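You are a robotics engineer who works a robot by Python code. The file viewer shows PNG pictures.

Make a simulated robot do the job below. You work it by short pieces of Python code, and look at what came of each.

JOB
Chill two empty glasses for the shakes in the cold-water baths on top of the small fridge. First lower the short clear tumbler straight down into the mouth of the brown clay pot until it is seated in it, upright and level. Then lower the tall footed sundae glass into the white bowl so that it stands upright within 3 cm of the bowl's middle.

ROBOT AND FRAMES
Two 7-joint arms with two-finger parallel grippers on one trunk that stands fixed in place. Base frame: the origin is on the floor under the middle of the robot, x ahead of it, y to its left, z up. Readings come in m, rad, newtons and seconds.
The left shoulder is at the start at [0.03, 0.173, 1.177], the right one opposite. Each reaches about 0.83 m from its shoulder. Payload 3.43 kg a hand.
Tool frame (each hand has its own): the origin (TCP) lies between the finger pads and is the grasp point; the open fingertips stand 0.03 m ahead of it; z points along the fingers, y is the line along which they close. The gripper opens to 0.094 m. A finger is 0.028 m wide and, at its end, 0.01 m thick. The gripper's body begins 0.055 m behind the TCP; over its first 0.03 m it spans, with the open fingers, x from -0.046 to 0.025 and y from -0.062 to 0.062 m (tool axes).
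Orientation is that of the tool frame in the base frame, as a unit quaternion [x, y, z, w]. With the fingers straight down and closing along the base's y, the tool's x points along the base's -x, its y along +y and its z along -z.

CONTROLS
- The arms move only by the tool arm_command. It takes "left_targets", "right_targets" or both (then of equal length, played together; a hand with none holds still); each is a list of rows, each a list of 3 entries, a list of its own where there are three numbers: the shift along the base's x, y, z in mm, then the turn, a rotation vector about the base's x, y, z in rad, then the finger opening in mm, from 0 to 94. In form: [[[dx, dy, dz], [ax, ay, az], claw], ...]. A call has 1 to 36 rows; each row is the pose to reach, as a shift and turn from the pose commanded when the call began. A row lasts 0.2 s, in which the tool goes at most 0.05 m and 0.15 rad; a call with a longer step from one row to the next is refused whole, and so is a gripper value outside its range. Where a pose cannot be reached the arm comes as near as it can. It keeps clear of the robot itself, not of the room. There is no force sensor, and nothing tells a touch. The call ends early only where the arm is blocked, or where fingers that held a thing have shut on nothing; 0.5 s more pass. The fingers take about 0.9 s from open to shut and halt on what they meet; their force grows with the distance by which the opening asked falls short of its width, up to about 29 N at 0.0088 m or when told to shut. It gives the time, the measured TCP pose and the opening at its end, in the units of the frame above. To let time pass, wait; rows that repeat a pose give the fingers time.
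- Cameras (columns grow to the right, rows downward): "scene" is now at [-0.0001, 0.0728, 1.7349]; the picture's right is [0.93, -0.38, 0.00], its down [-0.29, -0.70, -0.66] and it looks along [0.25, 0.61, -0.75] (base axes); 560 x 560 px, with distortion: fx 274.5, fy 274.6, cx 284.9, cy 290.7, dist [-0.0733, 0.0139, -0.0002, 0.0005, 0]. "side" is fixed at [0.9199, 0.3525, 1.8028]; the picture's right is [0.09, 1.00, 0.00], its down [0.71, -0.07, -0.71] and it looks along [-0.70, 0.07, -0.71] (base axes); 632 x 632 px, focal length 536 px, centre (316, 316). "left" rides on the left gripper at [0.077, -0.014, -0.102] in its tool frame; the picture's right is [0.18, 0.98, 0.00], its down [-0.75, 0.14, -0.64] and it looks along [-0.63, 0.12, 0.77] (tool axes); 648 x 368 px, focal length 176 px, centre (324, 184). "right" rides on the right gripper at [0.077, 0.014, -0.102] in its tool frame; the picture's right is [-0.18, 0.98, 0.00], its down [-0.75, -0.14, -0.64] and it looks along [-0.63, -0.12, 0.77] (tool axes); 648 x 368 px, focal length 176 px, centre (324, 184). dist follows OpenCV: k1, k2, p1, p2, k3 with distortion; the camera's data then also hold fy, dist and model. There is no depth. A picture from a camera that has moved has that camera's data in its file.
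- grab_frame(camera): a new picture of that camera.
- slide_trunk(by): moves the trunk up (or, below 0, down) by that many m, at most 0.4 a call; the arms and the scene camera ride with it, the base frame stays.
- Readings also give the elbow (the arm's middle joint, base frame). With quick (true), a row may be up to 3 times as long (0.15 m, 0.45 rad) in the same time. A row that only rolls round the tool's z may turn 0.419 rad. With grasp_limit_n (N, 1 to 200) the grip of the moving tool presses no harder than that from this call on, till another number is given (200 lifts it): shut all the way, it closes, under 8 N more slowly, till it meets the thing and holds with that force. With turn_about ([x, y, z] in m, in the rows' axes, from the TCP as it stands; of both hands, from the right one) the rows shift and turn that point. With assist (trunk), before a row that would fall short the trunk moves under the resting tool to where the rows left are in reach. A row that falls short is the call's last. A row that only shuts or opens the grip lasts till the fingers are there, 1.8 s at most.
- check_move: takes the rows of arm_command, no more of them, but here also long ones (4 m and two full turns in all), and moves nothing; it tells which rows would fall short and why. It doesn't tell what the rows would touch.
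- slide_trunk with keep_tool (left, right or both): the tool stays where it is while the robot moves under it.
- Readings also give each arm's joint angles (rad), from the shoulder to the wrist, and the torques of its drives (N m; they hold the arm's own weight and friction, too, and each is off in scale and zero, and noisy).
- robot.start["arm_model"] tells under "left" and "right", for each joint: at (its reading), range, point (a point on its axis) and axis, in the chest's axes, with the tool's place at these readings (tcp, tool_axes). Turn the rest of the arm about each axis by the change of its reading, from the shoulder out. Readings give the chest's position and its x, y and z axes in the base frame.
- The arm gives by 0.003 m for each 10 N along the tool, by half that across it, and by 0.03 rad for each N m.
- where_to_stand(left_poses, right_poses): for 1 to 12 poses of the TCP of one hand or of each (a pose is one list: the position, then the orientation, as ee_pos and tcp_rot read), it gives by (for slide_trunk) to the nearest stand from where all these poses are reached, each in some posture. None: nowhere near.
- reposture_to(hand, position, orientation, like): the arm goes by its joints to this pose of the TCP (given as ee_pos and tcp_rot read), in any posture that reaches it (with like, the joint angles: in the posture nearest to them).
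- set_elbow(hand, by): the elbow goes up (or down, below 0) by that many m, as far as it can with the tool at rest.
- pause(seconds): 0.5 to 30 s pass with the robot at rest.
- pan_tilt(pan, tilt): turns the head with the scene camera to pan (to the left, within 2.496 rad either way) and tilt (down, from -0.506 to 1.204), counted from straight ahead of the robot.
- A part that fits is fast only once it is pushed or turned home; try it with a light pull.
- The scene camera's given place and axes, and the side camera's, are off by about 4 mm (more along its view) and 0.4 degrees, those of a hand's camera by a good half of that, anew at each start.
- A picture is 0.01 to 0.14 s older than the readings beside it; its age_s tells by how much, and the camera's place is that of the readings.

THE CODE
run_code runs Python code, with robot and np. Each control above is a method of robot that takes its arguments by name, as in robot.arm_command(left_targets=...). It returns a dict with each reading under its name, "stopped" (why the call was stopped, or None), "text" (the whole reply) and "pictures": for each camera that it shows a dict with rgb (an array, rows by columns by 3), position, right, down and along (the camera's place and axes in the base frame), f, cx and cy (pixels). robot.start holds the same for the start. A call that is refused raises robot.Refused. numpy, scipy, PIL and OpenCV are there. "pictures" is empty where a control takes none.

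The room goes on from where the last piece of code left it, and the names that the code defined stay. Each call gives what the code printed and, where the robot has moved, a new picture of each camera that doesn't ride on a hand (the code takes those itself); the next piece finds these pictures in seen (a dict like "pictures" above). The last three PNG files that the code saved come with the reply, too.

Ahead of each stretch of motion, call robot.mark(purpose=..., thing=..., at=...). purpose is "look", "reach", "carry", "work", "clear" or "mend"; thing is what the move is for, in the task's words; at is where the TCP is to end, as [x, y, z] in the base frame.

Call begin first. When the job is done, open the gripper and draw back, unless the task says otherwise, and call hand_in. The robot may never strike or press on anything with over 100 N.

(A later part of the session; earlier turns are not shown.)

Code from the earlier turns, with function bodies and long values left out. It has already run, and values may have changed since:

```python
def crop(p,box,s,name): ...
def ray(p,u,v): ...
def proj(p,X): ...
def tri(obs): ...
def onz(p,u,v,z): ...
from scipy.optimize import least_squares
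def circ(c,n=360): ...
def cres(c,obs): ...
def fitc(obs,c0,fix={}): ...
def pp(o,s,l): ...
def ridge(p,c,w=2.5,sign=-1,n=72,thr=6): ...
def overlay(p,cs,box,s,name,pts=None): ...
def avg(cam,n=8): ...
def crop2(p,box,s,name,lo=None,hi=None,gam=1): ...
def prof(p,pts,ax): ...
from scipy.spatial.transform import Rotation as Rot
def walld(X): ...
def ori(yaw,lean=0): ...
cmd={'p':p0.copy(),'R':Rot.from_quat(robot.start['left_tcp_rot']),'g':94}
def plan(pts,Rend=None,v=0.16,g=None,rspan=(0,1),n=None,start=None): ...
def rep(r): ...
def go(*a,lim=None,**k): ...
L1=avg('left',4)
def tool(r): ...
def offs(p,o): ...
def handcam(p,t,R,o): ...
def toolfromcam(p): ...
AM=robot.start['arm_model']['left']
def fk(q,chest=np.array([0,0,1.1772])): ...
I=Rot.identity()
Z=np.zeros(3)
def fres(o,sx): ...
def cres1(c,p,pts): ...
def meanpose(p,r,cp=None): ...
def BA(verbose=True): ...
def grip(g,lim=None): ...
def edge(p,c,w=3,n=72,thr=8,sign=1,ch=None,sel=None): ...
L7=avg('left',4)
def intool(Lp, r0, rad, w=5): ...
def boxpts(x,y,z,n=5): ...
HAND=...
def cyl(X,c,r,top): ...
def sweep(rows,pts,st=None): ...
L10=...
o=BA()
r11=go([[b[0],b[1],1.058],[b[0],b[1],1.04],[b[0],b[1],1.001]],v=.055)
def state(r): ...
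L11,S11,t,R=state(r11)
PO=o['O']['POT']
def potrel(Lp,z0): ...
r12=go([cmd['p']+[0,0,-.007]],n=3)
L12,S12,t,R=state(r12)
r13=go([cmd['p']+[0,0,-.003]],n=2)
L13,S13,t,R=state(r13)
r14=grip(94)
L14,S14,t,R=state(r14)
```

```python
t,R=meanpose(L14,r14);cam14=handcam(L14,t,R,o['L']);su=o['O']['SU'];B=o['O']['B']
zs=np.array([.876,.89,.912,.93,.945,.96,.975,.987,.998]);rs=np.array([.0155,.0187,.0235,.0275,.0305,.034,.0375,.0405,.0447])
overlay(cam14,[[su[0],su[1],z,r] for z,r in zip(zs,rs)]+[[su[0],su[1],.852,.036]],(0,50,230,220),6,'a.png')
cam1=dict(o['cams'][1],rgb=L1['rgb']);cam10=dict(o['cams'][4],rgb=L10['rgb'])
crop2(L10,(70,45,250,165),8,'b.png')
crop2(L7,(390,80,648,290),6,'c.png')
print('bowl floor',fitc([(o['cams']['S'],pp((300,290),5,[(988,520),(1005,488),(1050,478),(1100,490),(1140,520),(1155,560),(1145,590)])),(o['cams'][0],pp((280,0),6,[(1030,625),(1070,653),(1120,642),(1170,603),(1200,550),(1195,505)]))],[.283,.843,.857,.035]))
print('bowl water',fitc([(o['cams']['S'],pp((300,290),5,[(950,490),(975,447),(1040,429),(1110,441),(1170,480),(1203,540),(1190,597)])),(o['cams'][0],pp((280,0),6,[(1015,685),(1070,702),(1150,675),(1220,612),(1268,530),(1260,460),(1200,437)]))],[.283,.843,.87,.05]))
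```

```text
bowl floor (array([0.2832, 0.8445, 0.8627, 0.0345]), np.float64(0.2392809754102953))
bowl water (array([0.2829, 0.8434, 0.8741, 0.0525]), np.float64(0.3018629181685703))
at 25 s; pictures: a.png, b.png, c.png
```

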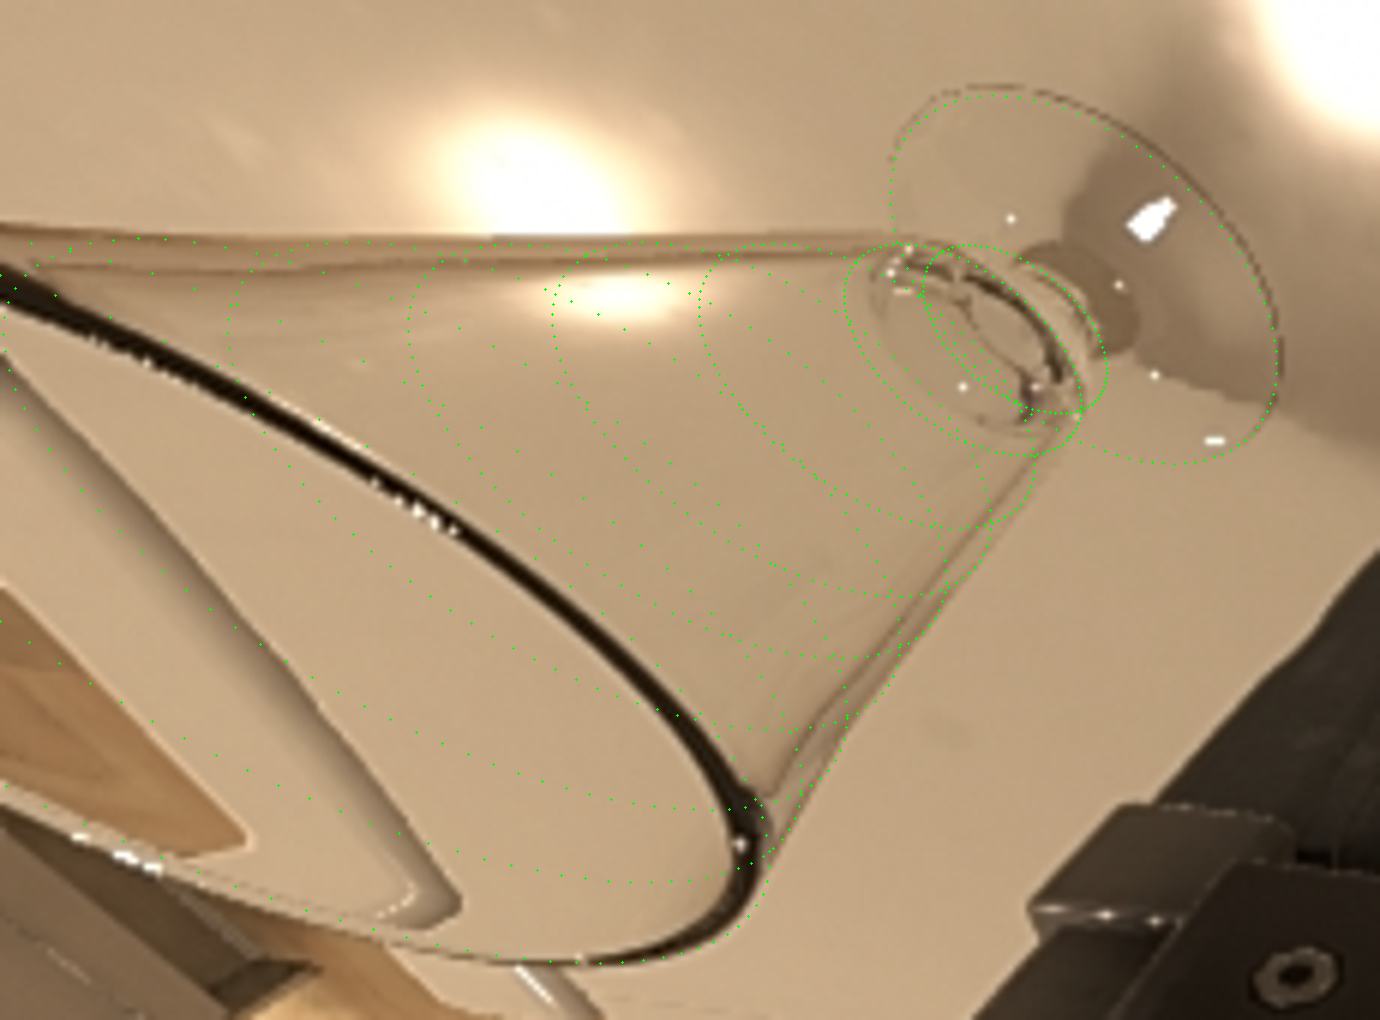

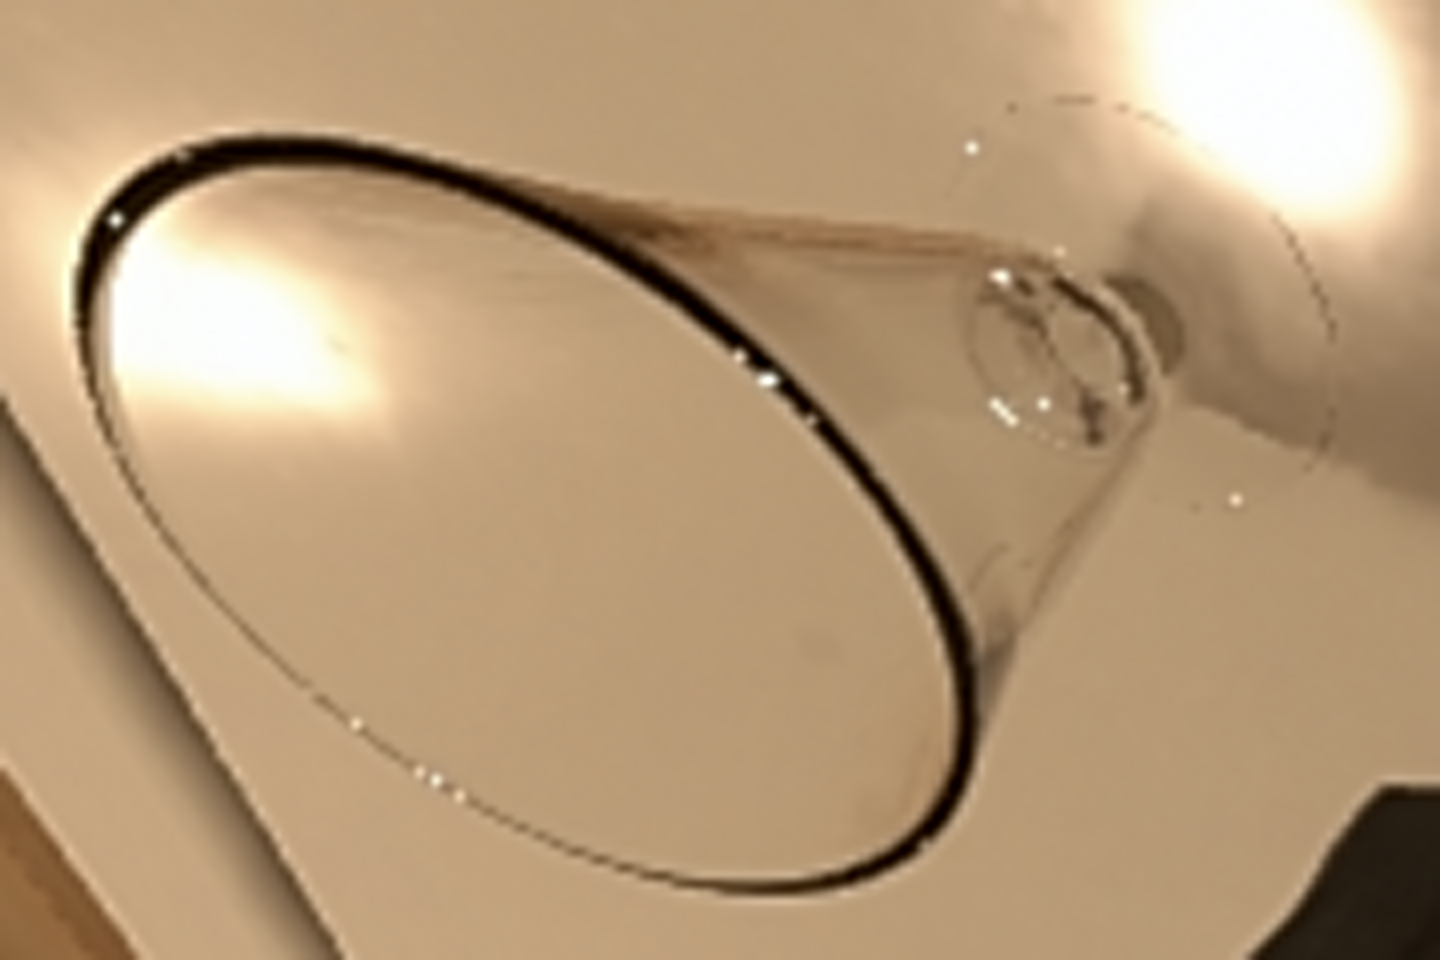

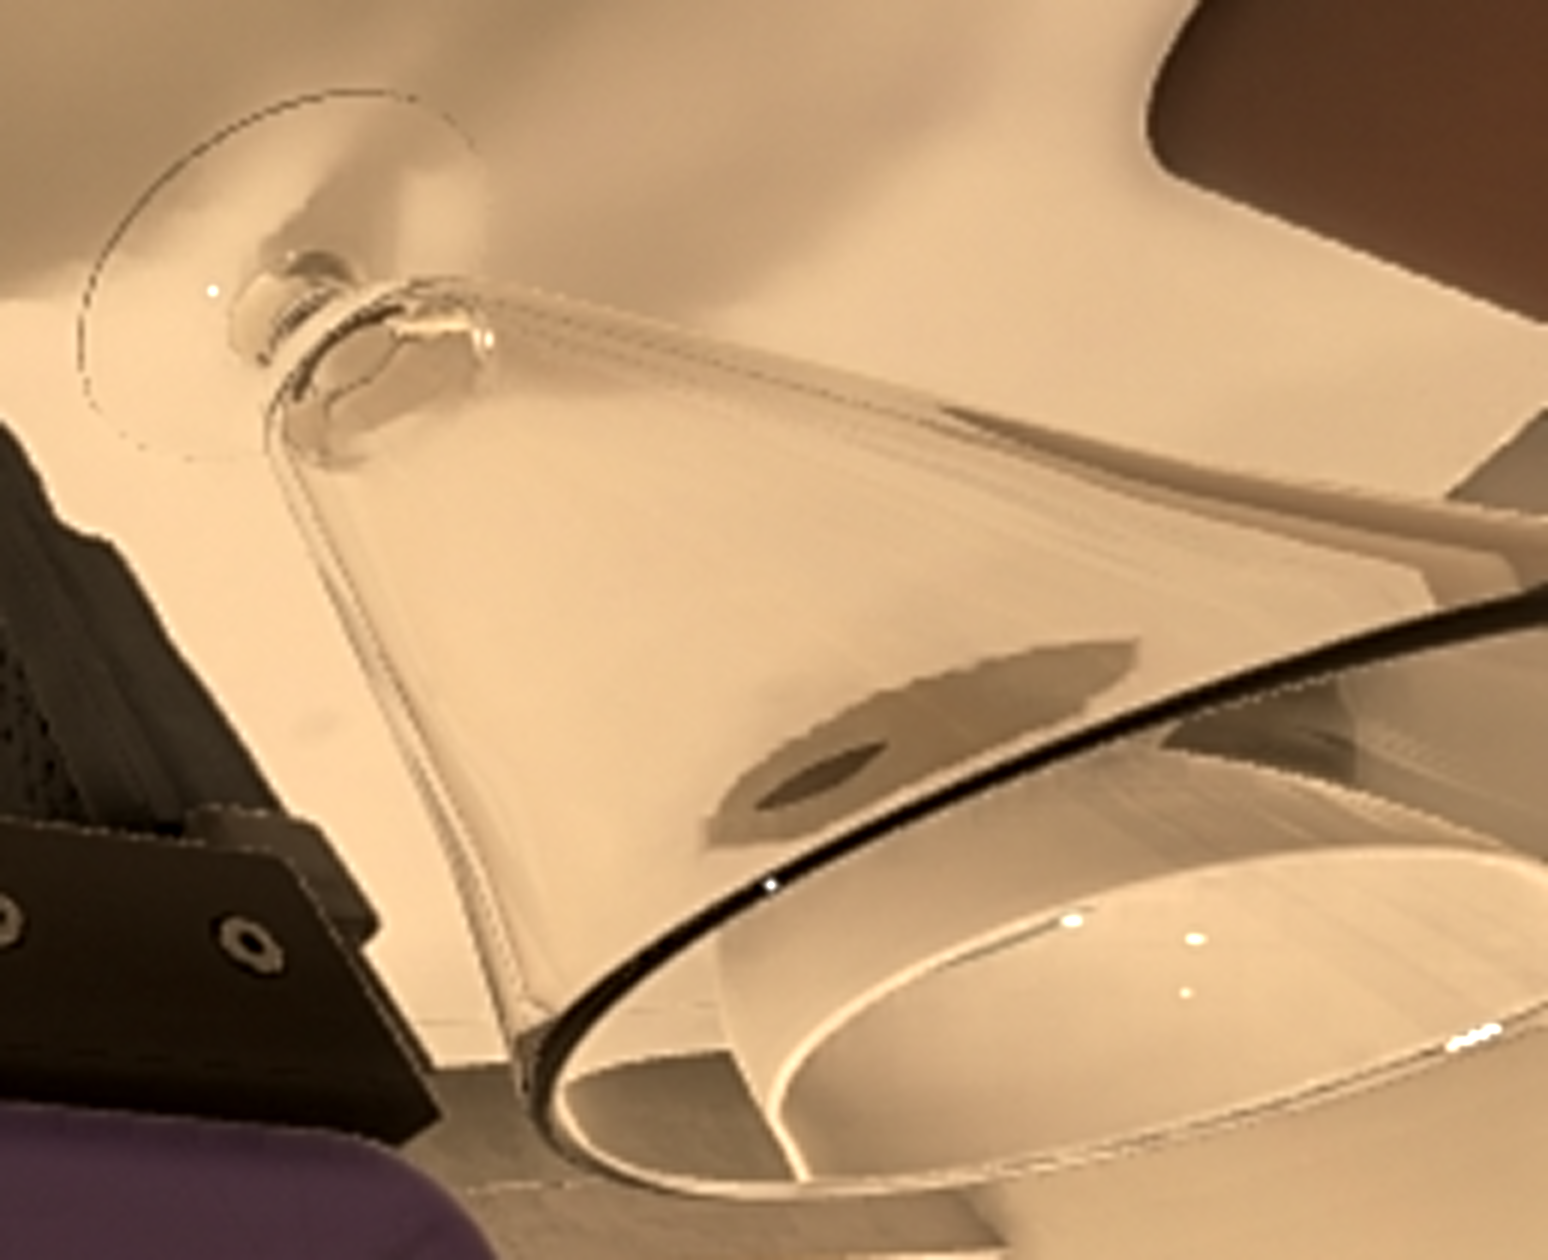

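```python
lo=np.array(AM['range'])[:,0];hi=np.array(AM['range'])[:,1]
def ik(p,R,q0):
    def f(q):
        t,Rq,_=fk(q);return np.r_[(t-p)*100,(Rq*R.inv()).as_rotvec()*30,(q-q0)*np.array([1,1,1,.5,.4,.4,.3])*.3]
    s=least_squares(f,np.clip(q0,lo+1e-3,hi-1e-3),bounds=(lo,hi));return s.x,np.linalg.norm(s.fun[:3])*10
def simrows(rows,st,q,every=3):
    for i,rw in enumerate(rows):
        q,e=ik(st['p']+np.array(rw[0])/1000,Rot.from_rotvec(rw[1])*st['R'],q)
        J=fk(q)[2]
        if i%every==0 or i==len(rows)-1: print(i,np.round(q,2),'e %.1f'%e,'elbow',np.round(J[3],2),'wall %.2f %.2f'%(walld(J[3]),walld(J[5])),'wrist',np.round(J[5],2))
    return q
az=1.5;lean=1.08;Rg=ori(az,lean)
cross=np.array([su[0],su[1],.962])
pg=cross-Rg.apply([.013,0,.023]);pre=pg-Rg.apply([0,0,.05])
print('grasp',pg,'pre',pre)
rimT=Rg.inv().apply(circ([su[0],su[1],1.0,.045],36)-pg);print('rim nearest body',rimT[rimT[:,2].argmin()])
c0=cmd['p']
wpA=[[c0[0],c0[1],1.04],[c0[0]+.003,c0[1]-.003,1.075],[.22,.56,1.085],[pre[0]-.003,pre[1]-.003,1.06],pre]
rowsA,stA=plan(wpA,Rg,v=.14,rspan=(.14,.92))
X=sweep(rowsA,HAND);print(len(rowsA),'sundae',cyl(X,su,.045,1.001),'wall',walld(X).min())
for i in range(len(rowsA)):
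    X=(Rot.from_rotvec(rowsA[i][1])*cmd['R']).apply(HAND)+c0+np.array(rowsA[i][0])/1000
    print(i,np.round(rowsA[i][0],1),'%.3f'%np.linalg.norm(rowsA[i][1]),'%.3f %.3f'%(cyl(X,su,.045,1.001),cyl(X,PO,.0401,.988)))
q=simrows(rowsA,cmd,np.array(r14['left_joint angles']))
rowsB,stB=plan([pg],v=.06,start=stA);q=simrows(rowsB,stA,q,9)
d=np.r_[B[:2]-su[:2],0]
wpC=[pg+[0,0,.10],pg+d+[0,0,.11],pg+d+[0,0,.008]]
rowsC,stC=plan(wpC,v=.13,start=stB);q=simrows(rowsC,stB,q)
rv=list((Rg*cmd['R'].inv()).as_rotvec())
print(robot.check_move(left_targets=rowsA+[[list((np.array(p)-c0)*1000),rv,94] for p in [pg]+wpC])['text'])
```

```text
grasp [0.2961 0.5508 0.9843] pre [0.293  0.5068 1.0079]
rim nearest body [ 0.0006 -0.0032 -0.0345]
18 sundae 0.0041063359904615765 wall 0.06584459275353427
0 [0.  0.  2.7] 0.000 0.071 0.000
1 [ 0.  0. 11.] 0.000 0.071 0.000
2 [ 0.  -0.  24.7] 0.000 0.071 0.000
3 [ 0.3 -0.3 43.8] 0.000 0.071 0.017
4 [ 1.8 -1.8 68.4] 0.104 0.075 0.039
5 [ 12.5 -18.2  81.9] 0.221 0.065 0.055
6 [ 25.4 -38.6  86.9] 0.339 0.052 0.060
7 [ 38.4 -59.4  89.3] 0.456 0.043 0.063
8 [ 52.3 -79.7  90.4] 0.574 0.042 0.067
9 [ 67.3 -99.3  89.8] 0.692 0.042 0.073
10 [  83.6 -117.5   87.3] 0.809 0.040 0.083
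11 [ 101.3 -133.9   82.4] 0.927 0.037 0.096
12 [ 119.5 -148.4   74.3] 1.045 0.032 0.109
13 [ 135.1 -159.9   59.5] 1.162 0.022 0.119
14 [ 140.3 -162.4   41.4] 1.244 0.011 0.117
15 [ 141.4 -161.8   27.8] 1.244 0.007 0.113
16 [ 141.8 -161.4   19.6] 1.244 0.004 0.111
17 [ 142.  -161.2   16.9] 1.244 0.004 0.110
0 [ 1.01  0.52 -0.44  1.46  0.19  0.86 -0.61] e 0.0 elbow [0.12 0.42 1.37] wall 0.28 0.13 wrist [0.15 0.67 1.2 ]
3 [ 0.99  0.45 -0.44  1.44  0.15  0.95 -0.58] e 0.0 elbow [0.11 0.41 1.39] wall 0.28 0.13 wrist [0.15 0.67 1.24]
6 [ 0.86  0.14 -0.39  1.85 -0.12  0.53 -0.15] e 0.0 elbow [0.07 0.35 1.45] wall 0.30 0.20 wrist [0.16 0.57 1.27]
9 [ 0.71 -0.   -0.27  2.25 -1.6   0.35  1.61] e 0.0 elbow [0.05 0.31 1.47] wall 0.31 0.31 wrist [0.19 0.45 1.25]
12 [ 0.55  0.18 -0.11  2.42 -2.1   0.9   2.55] e 0.0 elbow [0.11 0.33 1.45] wall 0.34 0.42 wrist [0.25 0.36 1.19]
15 [ 0.51  0.48 -0.08  2.37 -2.16  1.23  2.9 ] e 0.0 elbow [0.19 0.35 1.4 ] wall 0.38 0.46 wrist [0.28 0.33 1.12]
17 [ 0.52  0.52 -0.08  2.36 -2.17  1.24  2.92] e 0.0 elbow [0.19 0.35 1.39] wall 0.38 0.46 wrist [0.28 0.33 1.1 ]
0 [ 0.52  0.52 -0.09  2.35 -2.18  1.24  2.92] e 0.0 elbow [0.19 0.36 1.39] wall 0.38 0.46 wrist [0.28 0.33 1.1 ]
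5 [ 0.59  0.59 -0.14  2.24 -2.27  1.16  2.93] e 0.0 elbow [0.2  0.37 1.37] wall 0.38 0.43 wrist [0.28 0.37 1.08]
0 [ 0.59  0.58 -0.14  2.24 -2.27  1.16  2.92] e 0.0 elbow [0.2  0.37 1.37] wall 0.37 0.43 wrist [0.28 0.37 1.08]
3 [ 0.57  0.47 -0.13  2.27 -2.22  1.12  2.83] e 0.0 elbow [0.18 0.36 1.4 ] wall 0.37 0.43 wrist [0.28 0.37 1.12]
6 [ 0.59  0.32 -0.15  2.2  -2.18  0.98  2.64] e 0.0 elbow [0.14 0.35 1.43] wall 0.35 0.41 wrist [0.28 0.41 1.17]
9 [ 0.68  0.34 -0.22  1.99 -2.21  0.78  2.54] e 0.0 elbow [0.14 0.36 1.42] wall 0.34 0.35 wrist [0.28 0.48 1.18]
12 [ 0.77  0.45 -0.27  1.73 -2.19  0.59  2.46] e 0.0 elbow [0.15 0.39 1.39] wall 0.33 0.29 wrist [0.27 0.56 1.19]
15 [ 0.86  0.62 -0.31  1.41 -2.11  0.41  2.38] e 0.0 elbow [0.16 0.42 1.35] wall 0.32 0.24 wrist [0.27 0.63 1.17]
18 [ 0.92  0.78 -0.31  1.3  -2.23  0.41  2.53] e 0.0 elbow [0.17 0.44 1.3 ] wall 0.31 0.23 wrist [0.27 0.65 1.11]
21 [ 0.93  0.83 -0.31  1.28 -2.27  0.43  2.59] e 0.0 elbow [0.18 0.44 1.29] wall 0.31 0.23 wrist [0.27 0.65 1.09]
every row is in reach
at 25 s; pictures: scene, side
```

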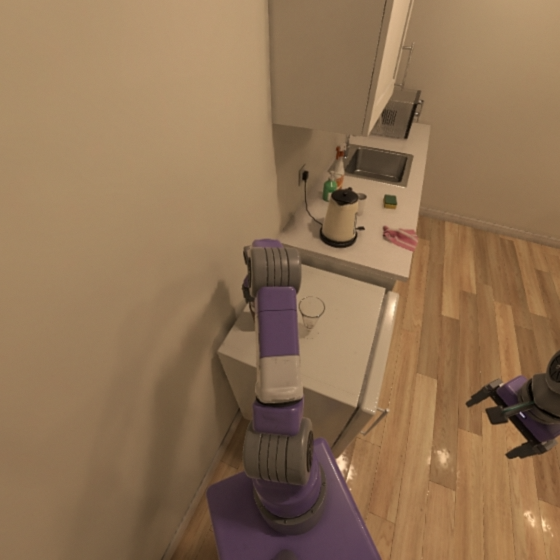

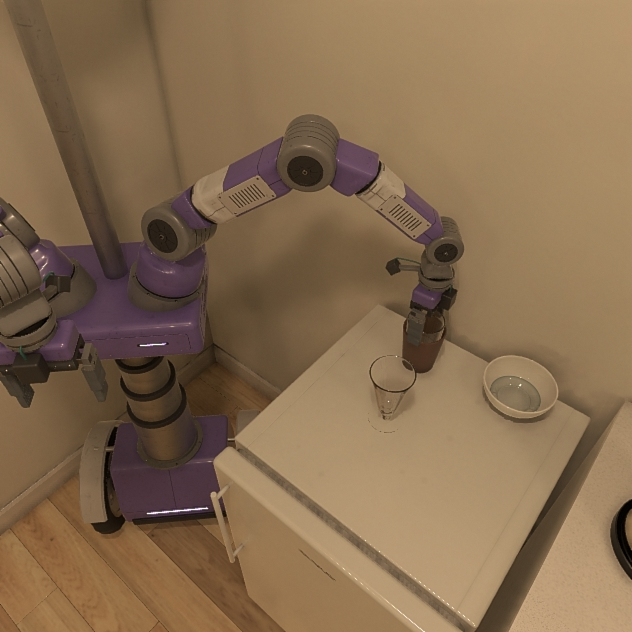

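```python
az=1.45;lean=1.135;Rg=ori(az,lean)
cross=np.array([su[0],su[1],.964])
pg=cross-Rg.apply([-.013,0,.025]);pre=pg-Rg.apply([0,0,.055])
print('grasp',pg,'pre',pre)
q0=np.array(r14['left_joint angles']);q0,_=ik(cmd['p'],cmd['R'],q0)
q1,_=ik(c0+[0,0,.05],cmd['R'],q0);q2,_=ik(c0+[0,0,.085],cmd['R'],q1)
qp,e=ik(pre,Rg,np.array([.55,.5,-.15,2.35,.9,-1.25,-.2]));print(qp,e)
qh,e=ik(pre+[-.01,-.005,.075],ori(az-.06,lean-.08),qp);print(qh,e)
Q=np.array([q0,q1,q2,qh,qp])
for _ in range(5):
    q=[Q[0]]
    for i in range(len(Q)-1):
        if i>0:q.append(.75*Q[i]+.25*Q[i+1])
        if i<len(Q)-2:q.append(.25*Q[i]+.75*Q[i+1])
    q.append(Q[-1]);Q=np.array(q)
F=[fk(q) for q in Q]
ds=[np.hypot(np.linalg.norm(F[i+1][0]-F[i][0])/.035,(F[i+1][1]*F[i][1].inv()).magnitude()/.135) for i in range(len(F)-1)]
s=np.r_[0,np.cumsum(ds)];n=int(np.ceil(s[-1]*1.25))
tt=(np.arange(n)+.5)/n;w=np.minimum(1,np.minimum(tt,1-tt)/.2);f=np.cumsum(w)/w.sum()
rowsA=[]
for x in f:
    q=np.array([np.interp(x*s[-1],s,Q[:,k]) for k in range(7)]);t,R,J=fk(q)
    if x>.99999:t,R=pre,Rg
    rowsA.append([[float(a) for a in (t-c0)*1000],[float(a) for a in (R*cmd['R'].inv()).as_rotvec()],94])
    X=R.apply(HAND)+t
    print(np.round(t,3),np.round(q,2),'su %.3f tumb %.3f wall %.3f low %.3f'%(cyl(X,su,.045,1.001),cyl(X,PO,.0401,.988),walld(X).min(),X[:,2].min()))
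stA={'p':pre.copy(),'R':Rg,'g':94}
wpC=[pg+[0,0,.10],pg+d+[0,0,.11],pg+d+[0,0,.008]]
rv=list((Rg*cmd['R'].inv()).as_rotvec())
print(n,robot.check_move(left_targets=rowsA+[[list((np.array(p)-c0)*1000),rv,94] for p in [pg]+wpC])['text'])
```

```text
grasp [0.2937 0.537  0.9628] pre [0.2877 0.4875 0.986 ]
[ 0.4982  0.636  -0.1002  2.4126  0.8901 -1.3764 -0.0782] 0.005256632996292879
[ 0.4713  0.2731 -0.0793  2.5346  0.9408 -1.1748 -0.3219] 0.015058654547188563
[0.151 0.668 0.995] [ 1.01  0.52 -0.44  1.46  0.19  0.86 -0.61] su 0.071 tumb 0.000 wall 0.066 low 0.965
[0.152 0.668 1.006] [ 1.01  0.5  -0.44  1.45  0.18  0.89 -0.6 ] su 0.071 tumb 0.000 wall 0.066 low 0.976
[0.152 0.668 1.026] [ 1.    0.47 -0.44  1.44  0.16  0.93 -0.59] su 0.071 tumb 0.007 wall 0.066 low 0.995
[0.151 0.668 1.052] [ 0.99  0.42 -0.44  1.43  0.13  0.99 -0.57] su 0.074 tumb 0.034 wall 0.066 low 1.022
[0.172 0.667 1.058] [ 0.96  0.4  -0.43  1.46  0.15  0.93 -0.55] su 0.061 tumb 0.038 wall 0.080 low 1.026
[0.197 0.664 1.051] [ 0.94  0.38 -0.41  1.51  0.19  0.83 -0.54] su 0.038 tumb 0.030 wall 0.099 low 1.018
[0.223 0.659 1.044] [ 0.91  0.38 -0.39  1.57  0.23  0.71 -0.52] su 0.018 tumb 0.021 wall 0.118 low 1.009
[0.247 0.653 1.038] [ 0.88  0.37 -0.37  1.63  0.28  0.59 -0.51] su 0.008 tumb 0.017 wall 0.139 low 1.001
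[0.271 0.645 1.033] [ 0.85  0.36 -0.35  1.7   0.33  0.46 -0.49] su 0.004 tumb 0.033 wall 0.161 low 0.995
[0.293 0.634 1.028] [ 0.81  0.35 -0.32  1.77  0.38  0.31 -0.48] su 0.010 tumb 0.052 wall 0.184 low 0.989
[0.313 0.621 1.025] [ 0.78  0.34 -0.3   1.86  0.44  0.16 -0.46] su 0.017 tumb 0.071 wall 0.207 low 0.985
[0.328 0.604 1.023] [ 0.74  0.33 -0.27  1.95  0.51 -0.02 -0.44] su 0.008 tumb 0.089 wall 0.230 low 0.982
[0.337 0.585 1.022] [ 0.69  0.32 -0.24  2.04  0.58 -0.21 -0.42] su 0.000 tumb 0.104 wall 0.252 low 0.981
[0.337 0.565 1.022] [ 0.65  0.32 -0.21  2.14  0.65 -0.41 -0.4 ] su 0.000 tumb 0.113 wall 0.268 low 0.982
[0.331 0.545 1.023] [ 0.6   0.32 -0.18  2.23  0.72 -0.6  -0.37] su 0.000 tumb 0.114 wall 0.277 low 0.986
[0.32  0.526 1.026] [ 0.57  0.32 -0.15  2.32  0.79 -0.79 -0.34] su 0.000 tumb 0.114 wall 0.281 low 0.991
[0.306 0.509 1.03 ] [ 0.53  0.34 -0.12  2.4   0.84 -0.97 -0.31] su 0.000 tumb 0.117 wall 0.283 low 0.994
[0.291 0.495 1.032] [ 0.5   0.38 -0.1   2.46  0.89 -1.15 -0.26] su 0.016 tumb 0.122 wall 0.283 low 0.985
[0.286 0.488 1.019] [ 0.49  0.48 -0.09  2.46  0.91 -1.28 -0.18] su 0.019 tumb 0.122 wall 0.283 low 0.964
[0.287 0.488 1.001] [ 0.49  0.57 -0.1   2.44  0.9  -1.34 -0.12] su 0.014 tumb 0.121 wall 0.285 low 0.943
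[0.288 0.488 0.99 ] [ 0.5   0.62 -0.1   2.42  0.89 -1.37 -0.09] su 0.015 tumb 0.121 wall 0.285 low 0.931
[0.288 0.487 0.986] [ 0.5   0.64 -0.1   2.41  0.89 -1.38 -0.08] su 0.015 tumb 0.121 wall 0.286 low 0.927
22 every row is in reach
at 25 s; pictures: scene, side
```

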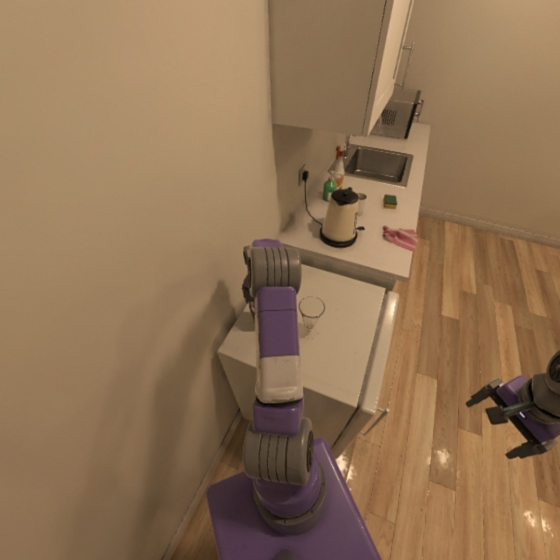

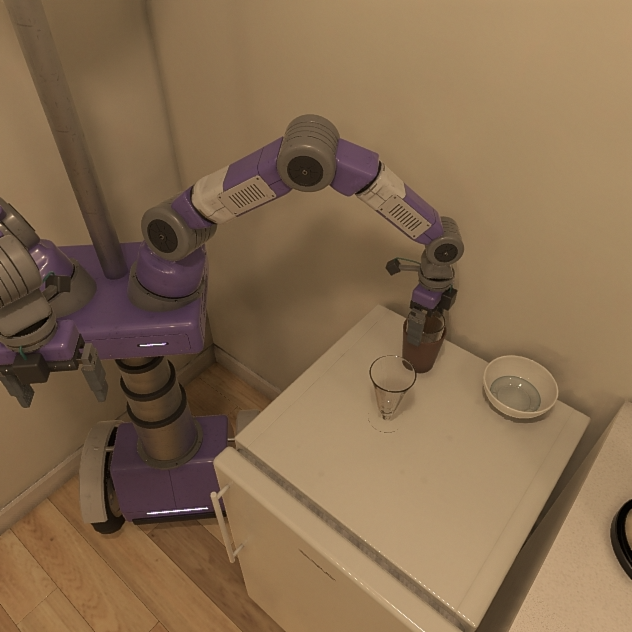

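```python
wpA=[[c0[0],c0[1],1.04],[c0[0]+.003,c0[1]-.003,1.078],[.235,.565,1.09],[pre[0]-.001,pre[1]-.003,1.07],pre]
n=22
rows_,_=plan(wpA,Rg,n=n);PP=np.array([c0+np.array(rw[0])/1000 for rw in rows_])
fr=np.clip((np.arange(n)-4)/(n-7),0,1)
Qi=np.array([q0*(1-x)+qp*x for x in fr])
from scipy.sparse import lil_matrix
axs=[np.array(a)/np.linalg.norm(a) for a in AM['axis']]
def fkv(Q):
    m=len(Q);Rm=Rot.identity(m);tt=np.zeros((m,3))
    for i in range(7):
        pt=np.array(AM['point'][i]);Ri=Rot.from_rotvec(axs[i][None]*(Q[:,i:i+1]-AM['at'][i]))
        tt=tt+Rm.apply(pt-Ri.apply(pt));Rm=Rm*Ri
    return Rm.apply(AM['tcp'])+tt+[0,0,1.1773],Rm*Rot.from_matrix(np.array(AM['tool_axes']).T)
def f(x):
    Q=x.reshape(n,7);t,R=fkv(Q);Qa=np.vstack([q0,Q,qp])
    rv=np.vstack([[0,0,0],(R*cmd['R'].inv()).as_rotvec()])
    return np.r_[((t-PP)*300).ravel(),(rv[1:6]*60).ravel(),((R[-3:]*Rg.inv()).as_rotvec()*60).ravel(),(np.diff(Qa,axis=0)*[2,1,2,1,1,1,1]).ravel(),(np.diff(rv,axis=0)*3).ravel(),(np.diff(rv,2,axis=0)*3).ravel()]
s=least_squares(f,Qi.ravel(),max_nfev=40);Q=s.x.reshape(n,7);t_,R_=fkv(Q)
rowsA=[]
for i in range(n):
    R=R_[i] if i<n-1 else Rg
    rowsA.append([[float(a) for a in (PP[i]-c0)*1000],[float(a) for a in (R*cmd['R'].inv()).as_rotvec()],94]);X=R.apply(HAND)+PP[i]
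    print(np.round(PP[i],3),np.round(Q[i],2),'dR %.3f'%((R*R_[max(i-1,0)].inv()).magnitude()),'su %.3f tumb %.3f'%(cyl(X,su,.045,1.001),cyl(X,PO,.0401,.988)))
rv=list((Rg*cmd['R'].inv()).as_rotvec())
print(robot.check_move(left_targets=rowsA+[[list((np.array(p)-c0)*1000),rv,94] for p in [pg]+wpC])['text'])
for a in (-1.2,1.2):
    print(a,robot.check_move(left_targets=rowsA+[[rowsA[-1][0],list((Rg*Rot.from_rotvec([0,0,a])*cmd['R'].inv()).as_rotvec()),94]])['text'])
```

```text
[0.151 0.668 0.993] [ 1.01  0.53 -0.44  1.46  0.19  0.86 -0.61] dR 0.000 su 0.071 tumb 0.000
[0.151 0.668 0.999] [ 1.01  0.51 -0.44  1.46  0.18  0.87 -0.61] dR 0.000 su 0.071 tumb 0.000
[0.151 0.668 1.01 ] [ 1.01  0.5  -0.44  1.45  0.17  0.89 -0.6 ] dR 0.000 su 0.071 tumb 0.000
[0.151 0.668 1.024] [ 1.    0.47 -0.44  1.45  0.16  0.92 -0.59] dR 0.000 su 0.071 tumb 0.006
[0.152 0.667 1.042] [ 0.99  0.44 -0.44  1.44  0.14  0.96 -0.57] dR 0.001 su 0.071 tumb 0.024
[0.154 0.665 1.065] [ 0.98  0.35 -0.44  1.5   0.15  0.91 -0.57] dR 0.078 su 0.075 tumb 0.045
[0.166 0.65  1.076] [ 0.95  0.26 -0.42  1.64  0.16  0.78 -0.55] dR 0.100 su 0.067 tumb 0.055
[0.18  0.633 1.081] [ 0.92  0.17 -0.41  1.78  0.19  0.63 -0.53] dR 0.106 su 0.058 tumb 0.058
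[0.194 0.616 1.084] [ 0.89  0.1  -0.39  1.92  0.23  0.47 -0.52] dR 0.106 su 0.054 tumb 0.060
[0.208 0.598 1.086] [ 0.85  0.04 -0.36  2.05  0.28  0.3  -0.52] dR 0.104 su 0.055 tumb 0.060
[0.222 0.58  1.086] [ 0.82 -0.01 -0.34  2.17  0.35  0.13 -0.53] dR 0.099 su 0.056 tumb 0.063
[0.235 0.562 1.086] [ 0.78 -0.04 -0.31  2.28  0.42 -0.06 -0.54] dR 0.093 su 0.056 tumb 0.072
[0.248 0.544 1.084] [ 0.73 -0.04 -0.27  2.37  0.51 -0.25 -0.53] dR 0.088 su 0.054 tumb 0.085
[0.261 0.525 1.08 ] [ 0.67 -0.02 -0.22  2.45  0.59 -0.45 -0.51] dR 0.084 su 0.050 tumb 0.100
[0.272 0.507 1.073] [ 0.61  0.04 -0.17  2.5   0.67 -0.65 -0.46] dR 0.082 su 0.043 tumb 0.116
[0.282 0.493 1.059] [ 0.56  0.14 -0.13  2.53  0.73 -0.85 -0.39] dR 0.083 su 0.033 tumb 0.125
[0.286 0.487 1.037] [ 0.53  0.28 -0.11  2.52  0.77 -1.03 -0.29] dR 0.087 su 0.022 tumb 0.125
[0.287 0.486 1.019] [ 0.51  0.41 -0.1   2.5   0.81 -1.17 -0.21] dR 0.089 su 0.016 tumb 0.122
[0.288 0.487 1.004] [ 0.5   0.52 -0.1   2.46  0.86 -1.29 -0.14] dR 0.085 su 0.014 tumb 0.121
[0.288 0.487 0.994] [ 0.49  0.61 -0.1   2.42  0.9  -1.37 -0.1 ] dR 0.065 su 0.015 tumb 0.121
[0.288 0.487 0.988] [ 0.5   0.63 -0.1   2.42  0.89 -1.38 -0.08] dR 0.001 su 0.015 tumb 0.121
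[0.288 0.487 0.986] [ 0.5   0.64 -0.1   2.41  0.89 -1.38 -0.08] dR 0.000 su 0.015 tumb 0.121
every row is in reach
-1.2 every row is in reach
1.2 every row is in reach
at 25 s; pictures: scene, side
```

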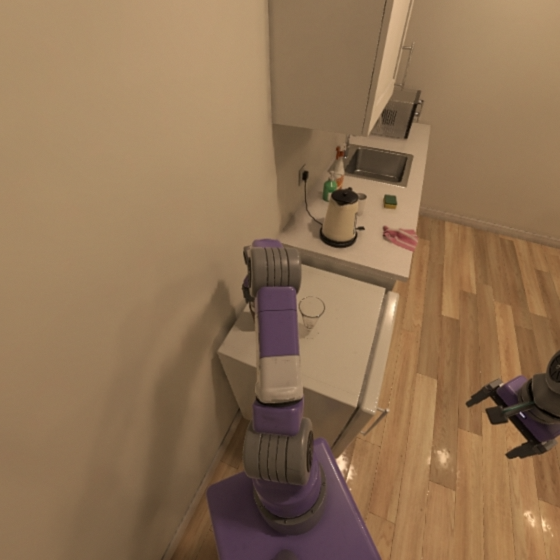

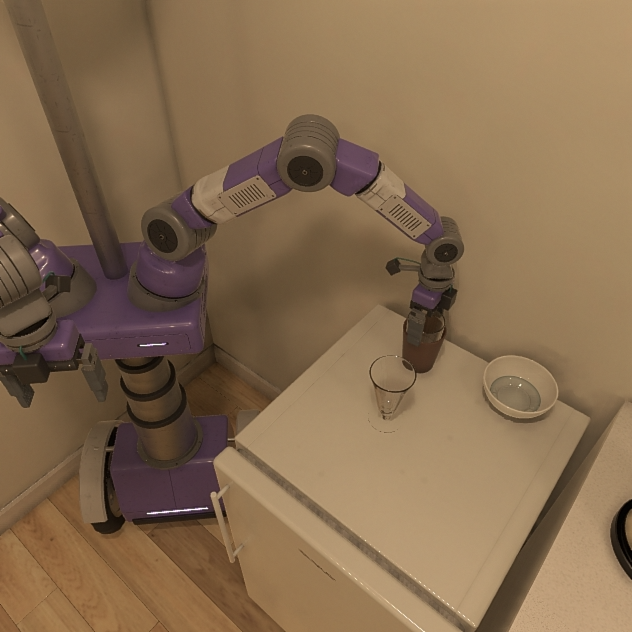

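```python
A=np.array([rw[0]+rw[1] for rw in rowsA]);A[4,:2]=0;A[4,3:]=0
r15=go([c0+[0,0,A[4,2]/1000]],n=4)
idx=np.r_[4.25,4.7,5.3,6.1,np.arange(7,22)]
A2=np.array([np.interp(idx,np.arange(22),A[:,k]) for k in range(6)]).T;A2[:,:3]-=A[4,:3]
rows=[[[float(x) for x in a[:3]],[float(x) for x in a[3:]],94] for a in A2]
oks=[robot.check_move(left_targets=rows+[[rows[-1][0],list((Rg*Rot.from_rotvec([0,0,a])*cmd['R'].inv()).as_rotvec()),94]])['text'] for a in (-1.2,1.2)];print(oks)
L15=avg('left',2);print(intool(L15,[.001,0,.056],.0387,w=5))
if r15['stopped'] is None and all(k=='every row is in reach' for k in oks):
    robot.mark(purpose='reach',thing='tall footed sundae glass',at=[float(x) for x in pg])
    r16=robot.arm_command(left_targets=rows);cmd.update(stA);rep(r16)
    L16,S16,t,R=state(r16);cam=handcam(L16,t,R,o['L'])
    overlay(cam,[su,[su[0],su[1],.852,.0365],[su[0],su[1],.964,.035],PO,B],(0,0,648,368),2,'a.png')
    overlay(offs(S16,o['S']),[[PO[0],PO[1],.9862,.0387]],(385,290,470,380),10,'b.png')
```

```text
t 26.6 stop None pos [0.1521 0.6673 1.0431] err mm [ 1.0777 -0.6981  0.6982] rot err [ 0.0053 -0.002  -0.0006] gap 0.0936
   q [0.974, 0.436, -0.464, 1.443, 0.15, 0.956, -0.581] tau [-1.81, -16.3, -1.13, -7.13, 0.09, -0.18, -0.17] elbow [0.1105, 0.4042, 1.391] chest [-0.0001, -0.001, 1.1774]
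['every row is in reach', 'every row is in reach']
(array([0.0016, 0.0008, 0.0574, 0.0387]), np.float64(0.3501122093823093), 60)
t 30.8 stop None pos [0.2886 0.4873 0.9861] err mm [ 0.8764 -0.1667  0.1143] rot err [-0.0026  0.0011 -0.0045] gap 0.0936
   q [0.613, 0.634, 0.024, 2.414, 0.874, -1.431, -0.126] tau [-3.68, -13.14, 1.03, -1.87, -0.03, -1.24, -0.15] elbow [0.2082, 0.3719, 1.3567] chest [0.0, -0.001, 1.1774]
mean [0.2881 0.4877 0.9861] err [0.3452 0.1925 0.0943] fk err [-0.0811 -0.3995 -0.3896]
at 31 s; pictures: scene, side, a.png, b.png
```

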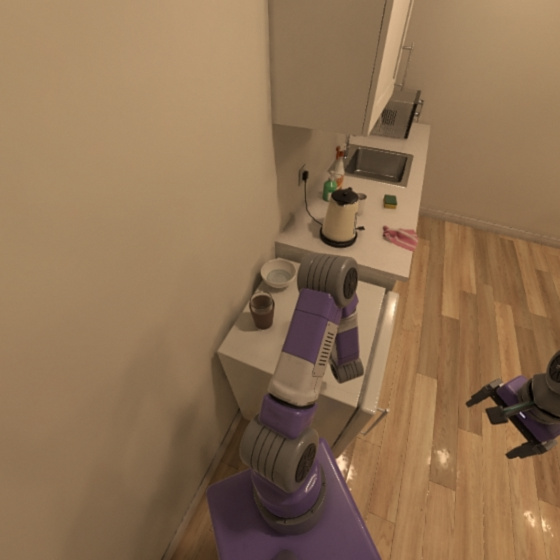

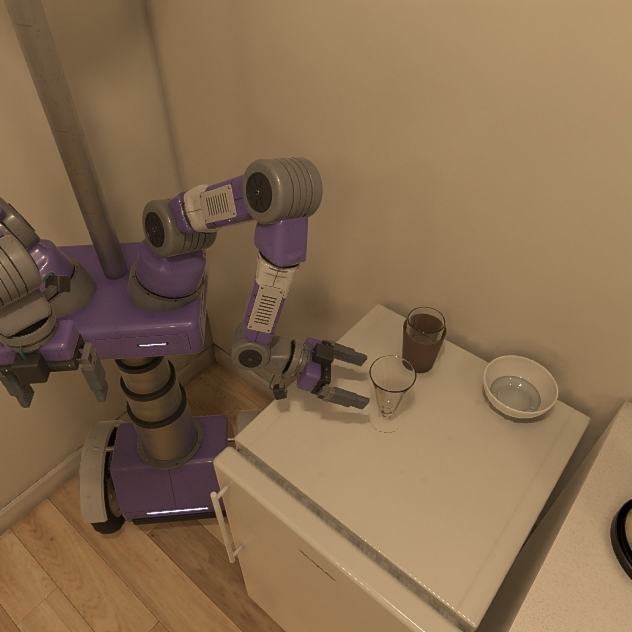

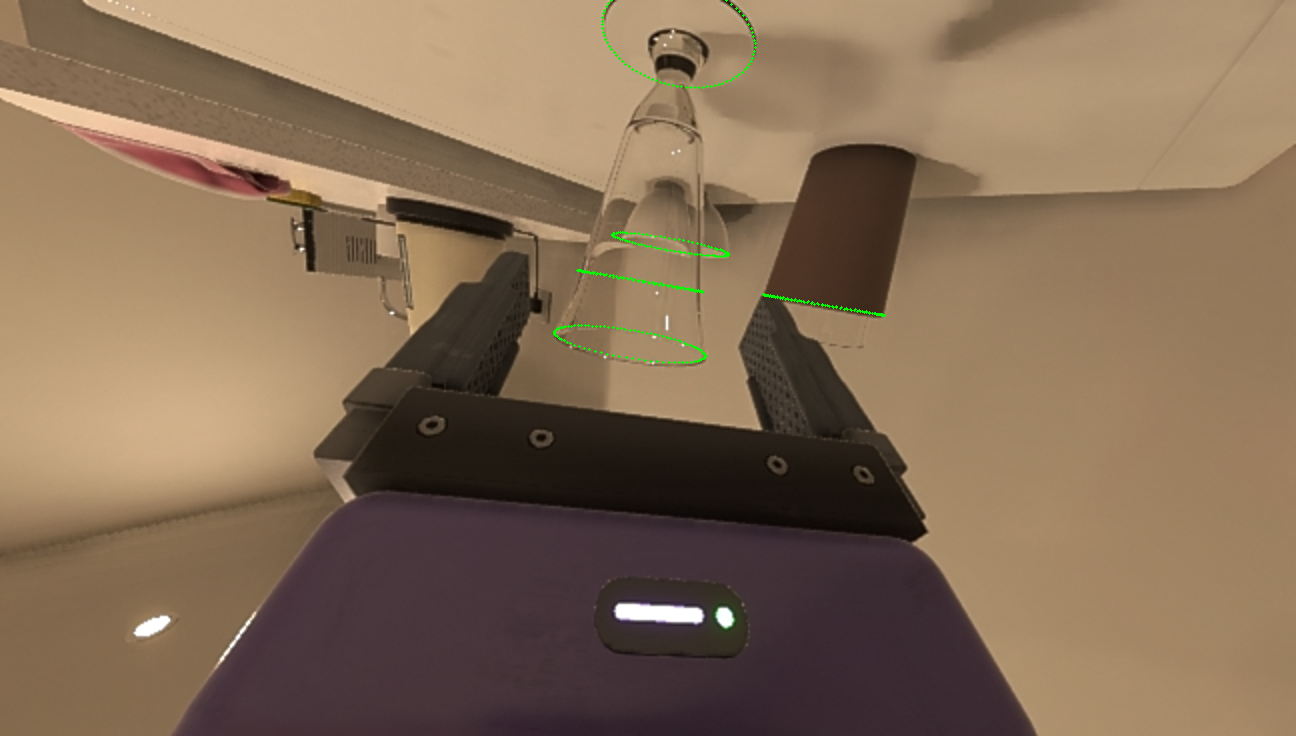

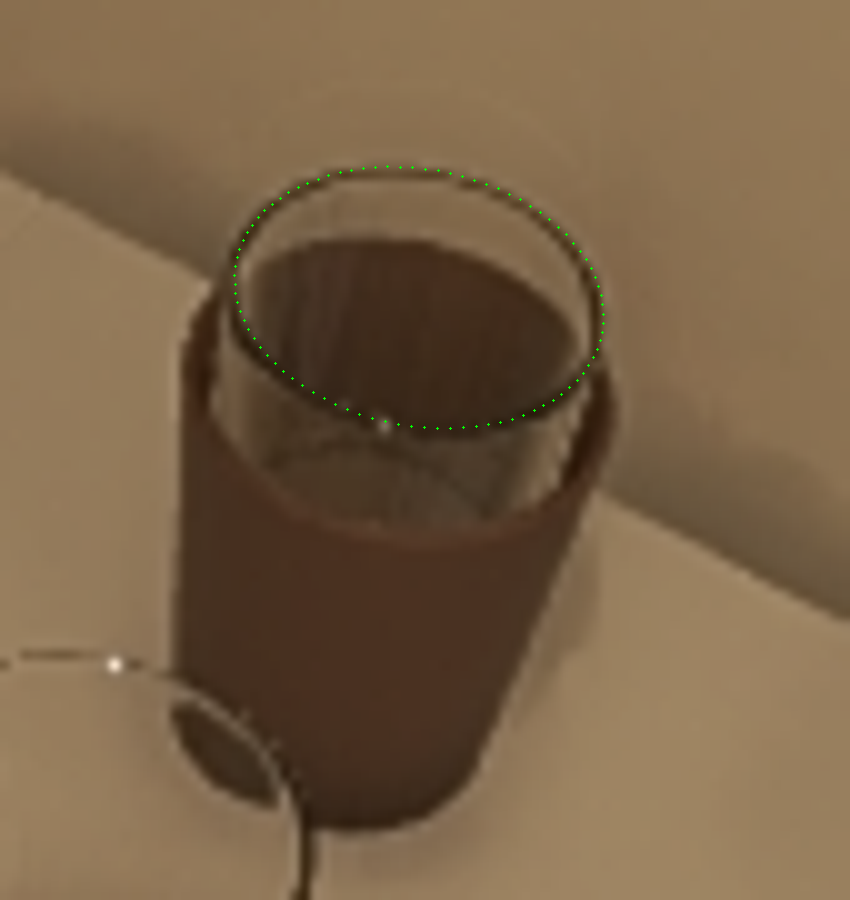

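```python
overlay(cam,[[su[0],su[1],su[2],.0447],[su[0],su[1],.852,.0365],[su[0],su[1],.964,.035],[su[0],su[1],.93,.0275],PO,B,[PO[0],PO[1],.9862,.04]],(265,0,470,195),6,'a.png')
crop2(L16,(265,0,470,195),6,'b.png')
```

```text
at 31 s; pictures: a.png, b.png
```

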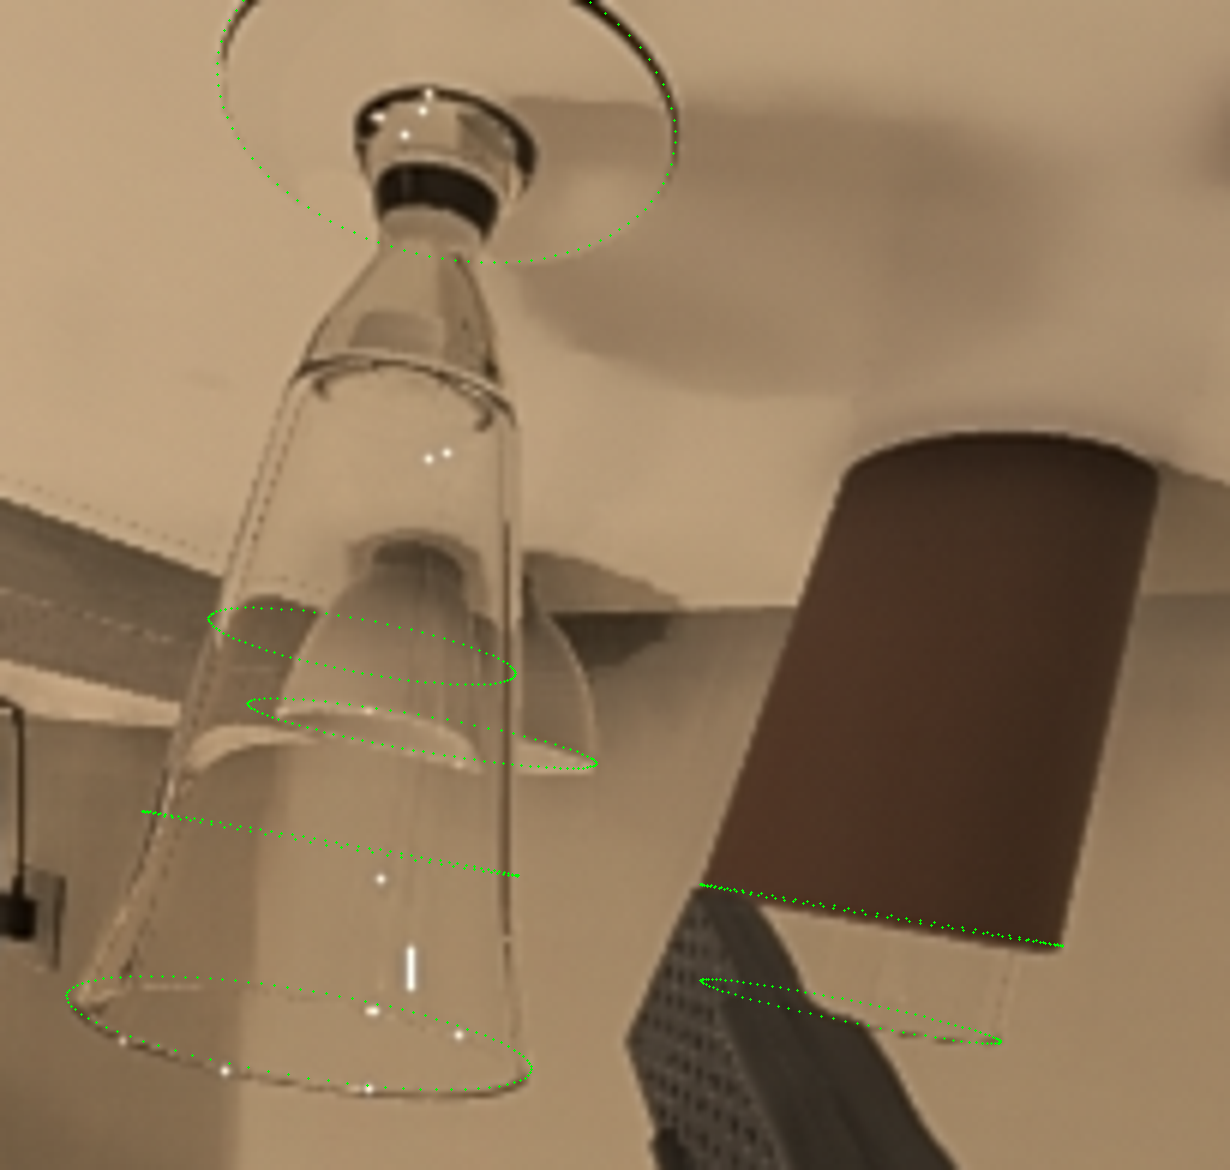

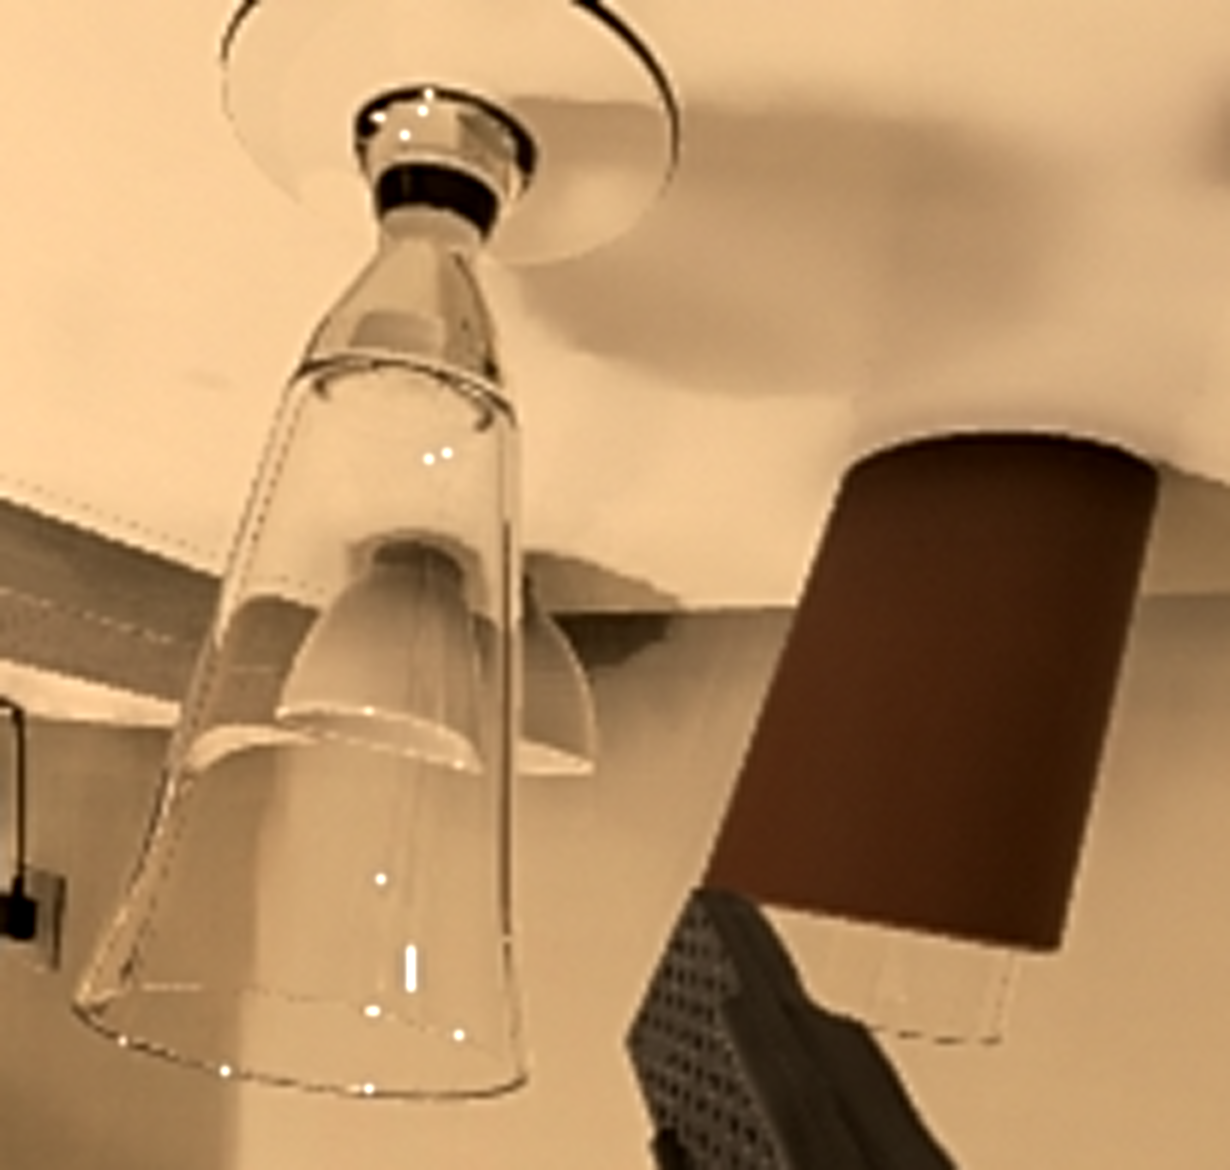

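```python
r17=go([pg],v=.07)
L17,S17,t17,R17=state(r17)
GL=[[su[0],su[1],su[2]+.001,.0442],[su[0],su[1],.852,.0365],[su[0],su[1],.964,.0335],[su[0],su[1],.93,.027],[su[0],su[1],.8905,.019]]
rel=R17.inv().apply(cross-t17);print('axis crossing in tool',rel)
if r17['stopped'] is None and abs(rel[1])<.002:
    r18=grip(58)
    L18,S18,t18,R18=state(r18)
    overlay(handcam(L18,t17,R17,o['L']),GL,(220,0,440,230),5,'b.png')
    overlay(offs(S18,o['S']),GL[:2],(330,330,440,445),8,'c.png')
overlay(handcam(L17,t17,R17,o['L']),GL,(220,0,440,230),5,'a.png')
```

```text
t 32.5 stop None pos [0.2941 0.5377 0.9636] err mm [0.3682 0.7372 0.8316] rot err [-0.0014 -0.0001 -0.0052] gap 0.0936
   q [0.686, 0.682, -0.042, 2.274, 0.759, -1.326, -0.154] tau [-3.28, -14.22, 0.75, -1.95, -0.09, -1.11, -0.21] elbow [0.2059, 0.3875, 1.3389] chest [-0.0001, -0.001, 1.1774]
mean [0.2938 0.5373 0.9638] err [0.1011 0.3442 1.0493] fk err [-0.1464  0.1577  0.6026]
axis crossing in tool [-0.0119  0.0002  0.0251]
t 33.2 stop None pos [0.2932 0.5363 0.964 ] err mm [-0.5318 -0.6628  1.2316] rot err [-0.0033  0.0019 -0.0056] gap 0.0726
   q [0.684, 0.682, -0.042, 2.276, 0.759, -1.328, -0.152] tau [-2.97, -13.94, 0.65, -1.85, -0.01, -1.13, -0.14] elbow [0.2059, 0.3875, 1.3389] chest [0.0, -0.001, 1.1774]
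mean [0.2935 0.5369 0.964 ] err [-0.273  -0.0183  1.276 ] fk err [ 0.1706 -0.696   0.8344]
at 33 s; pictures: scene, side, b.png, c.png, a.png
```

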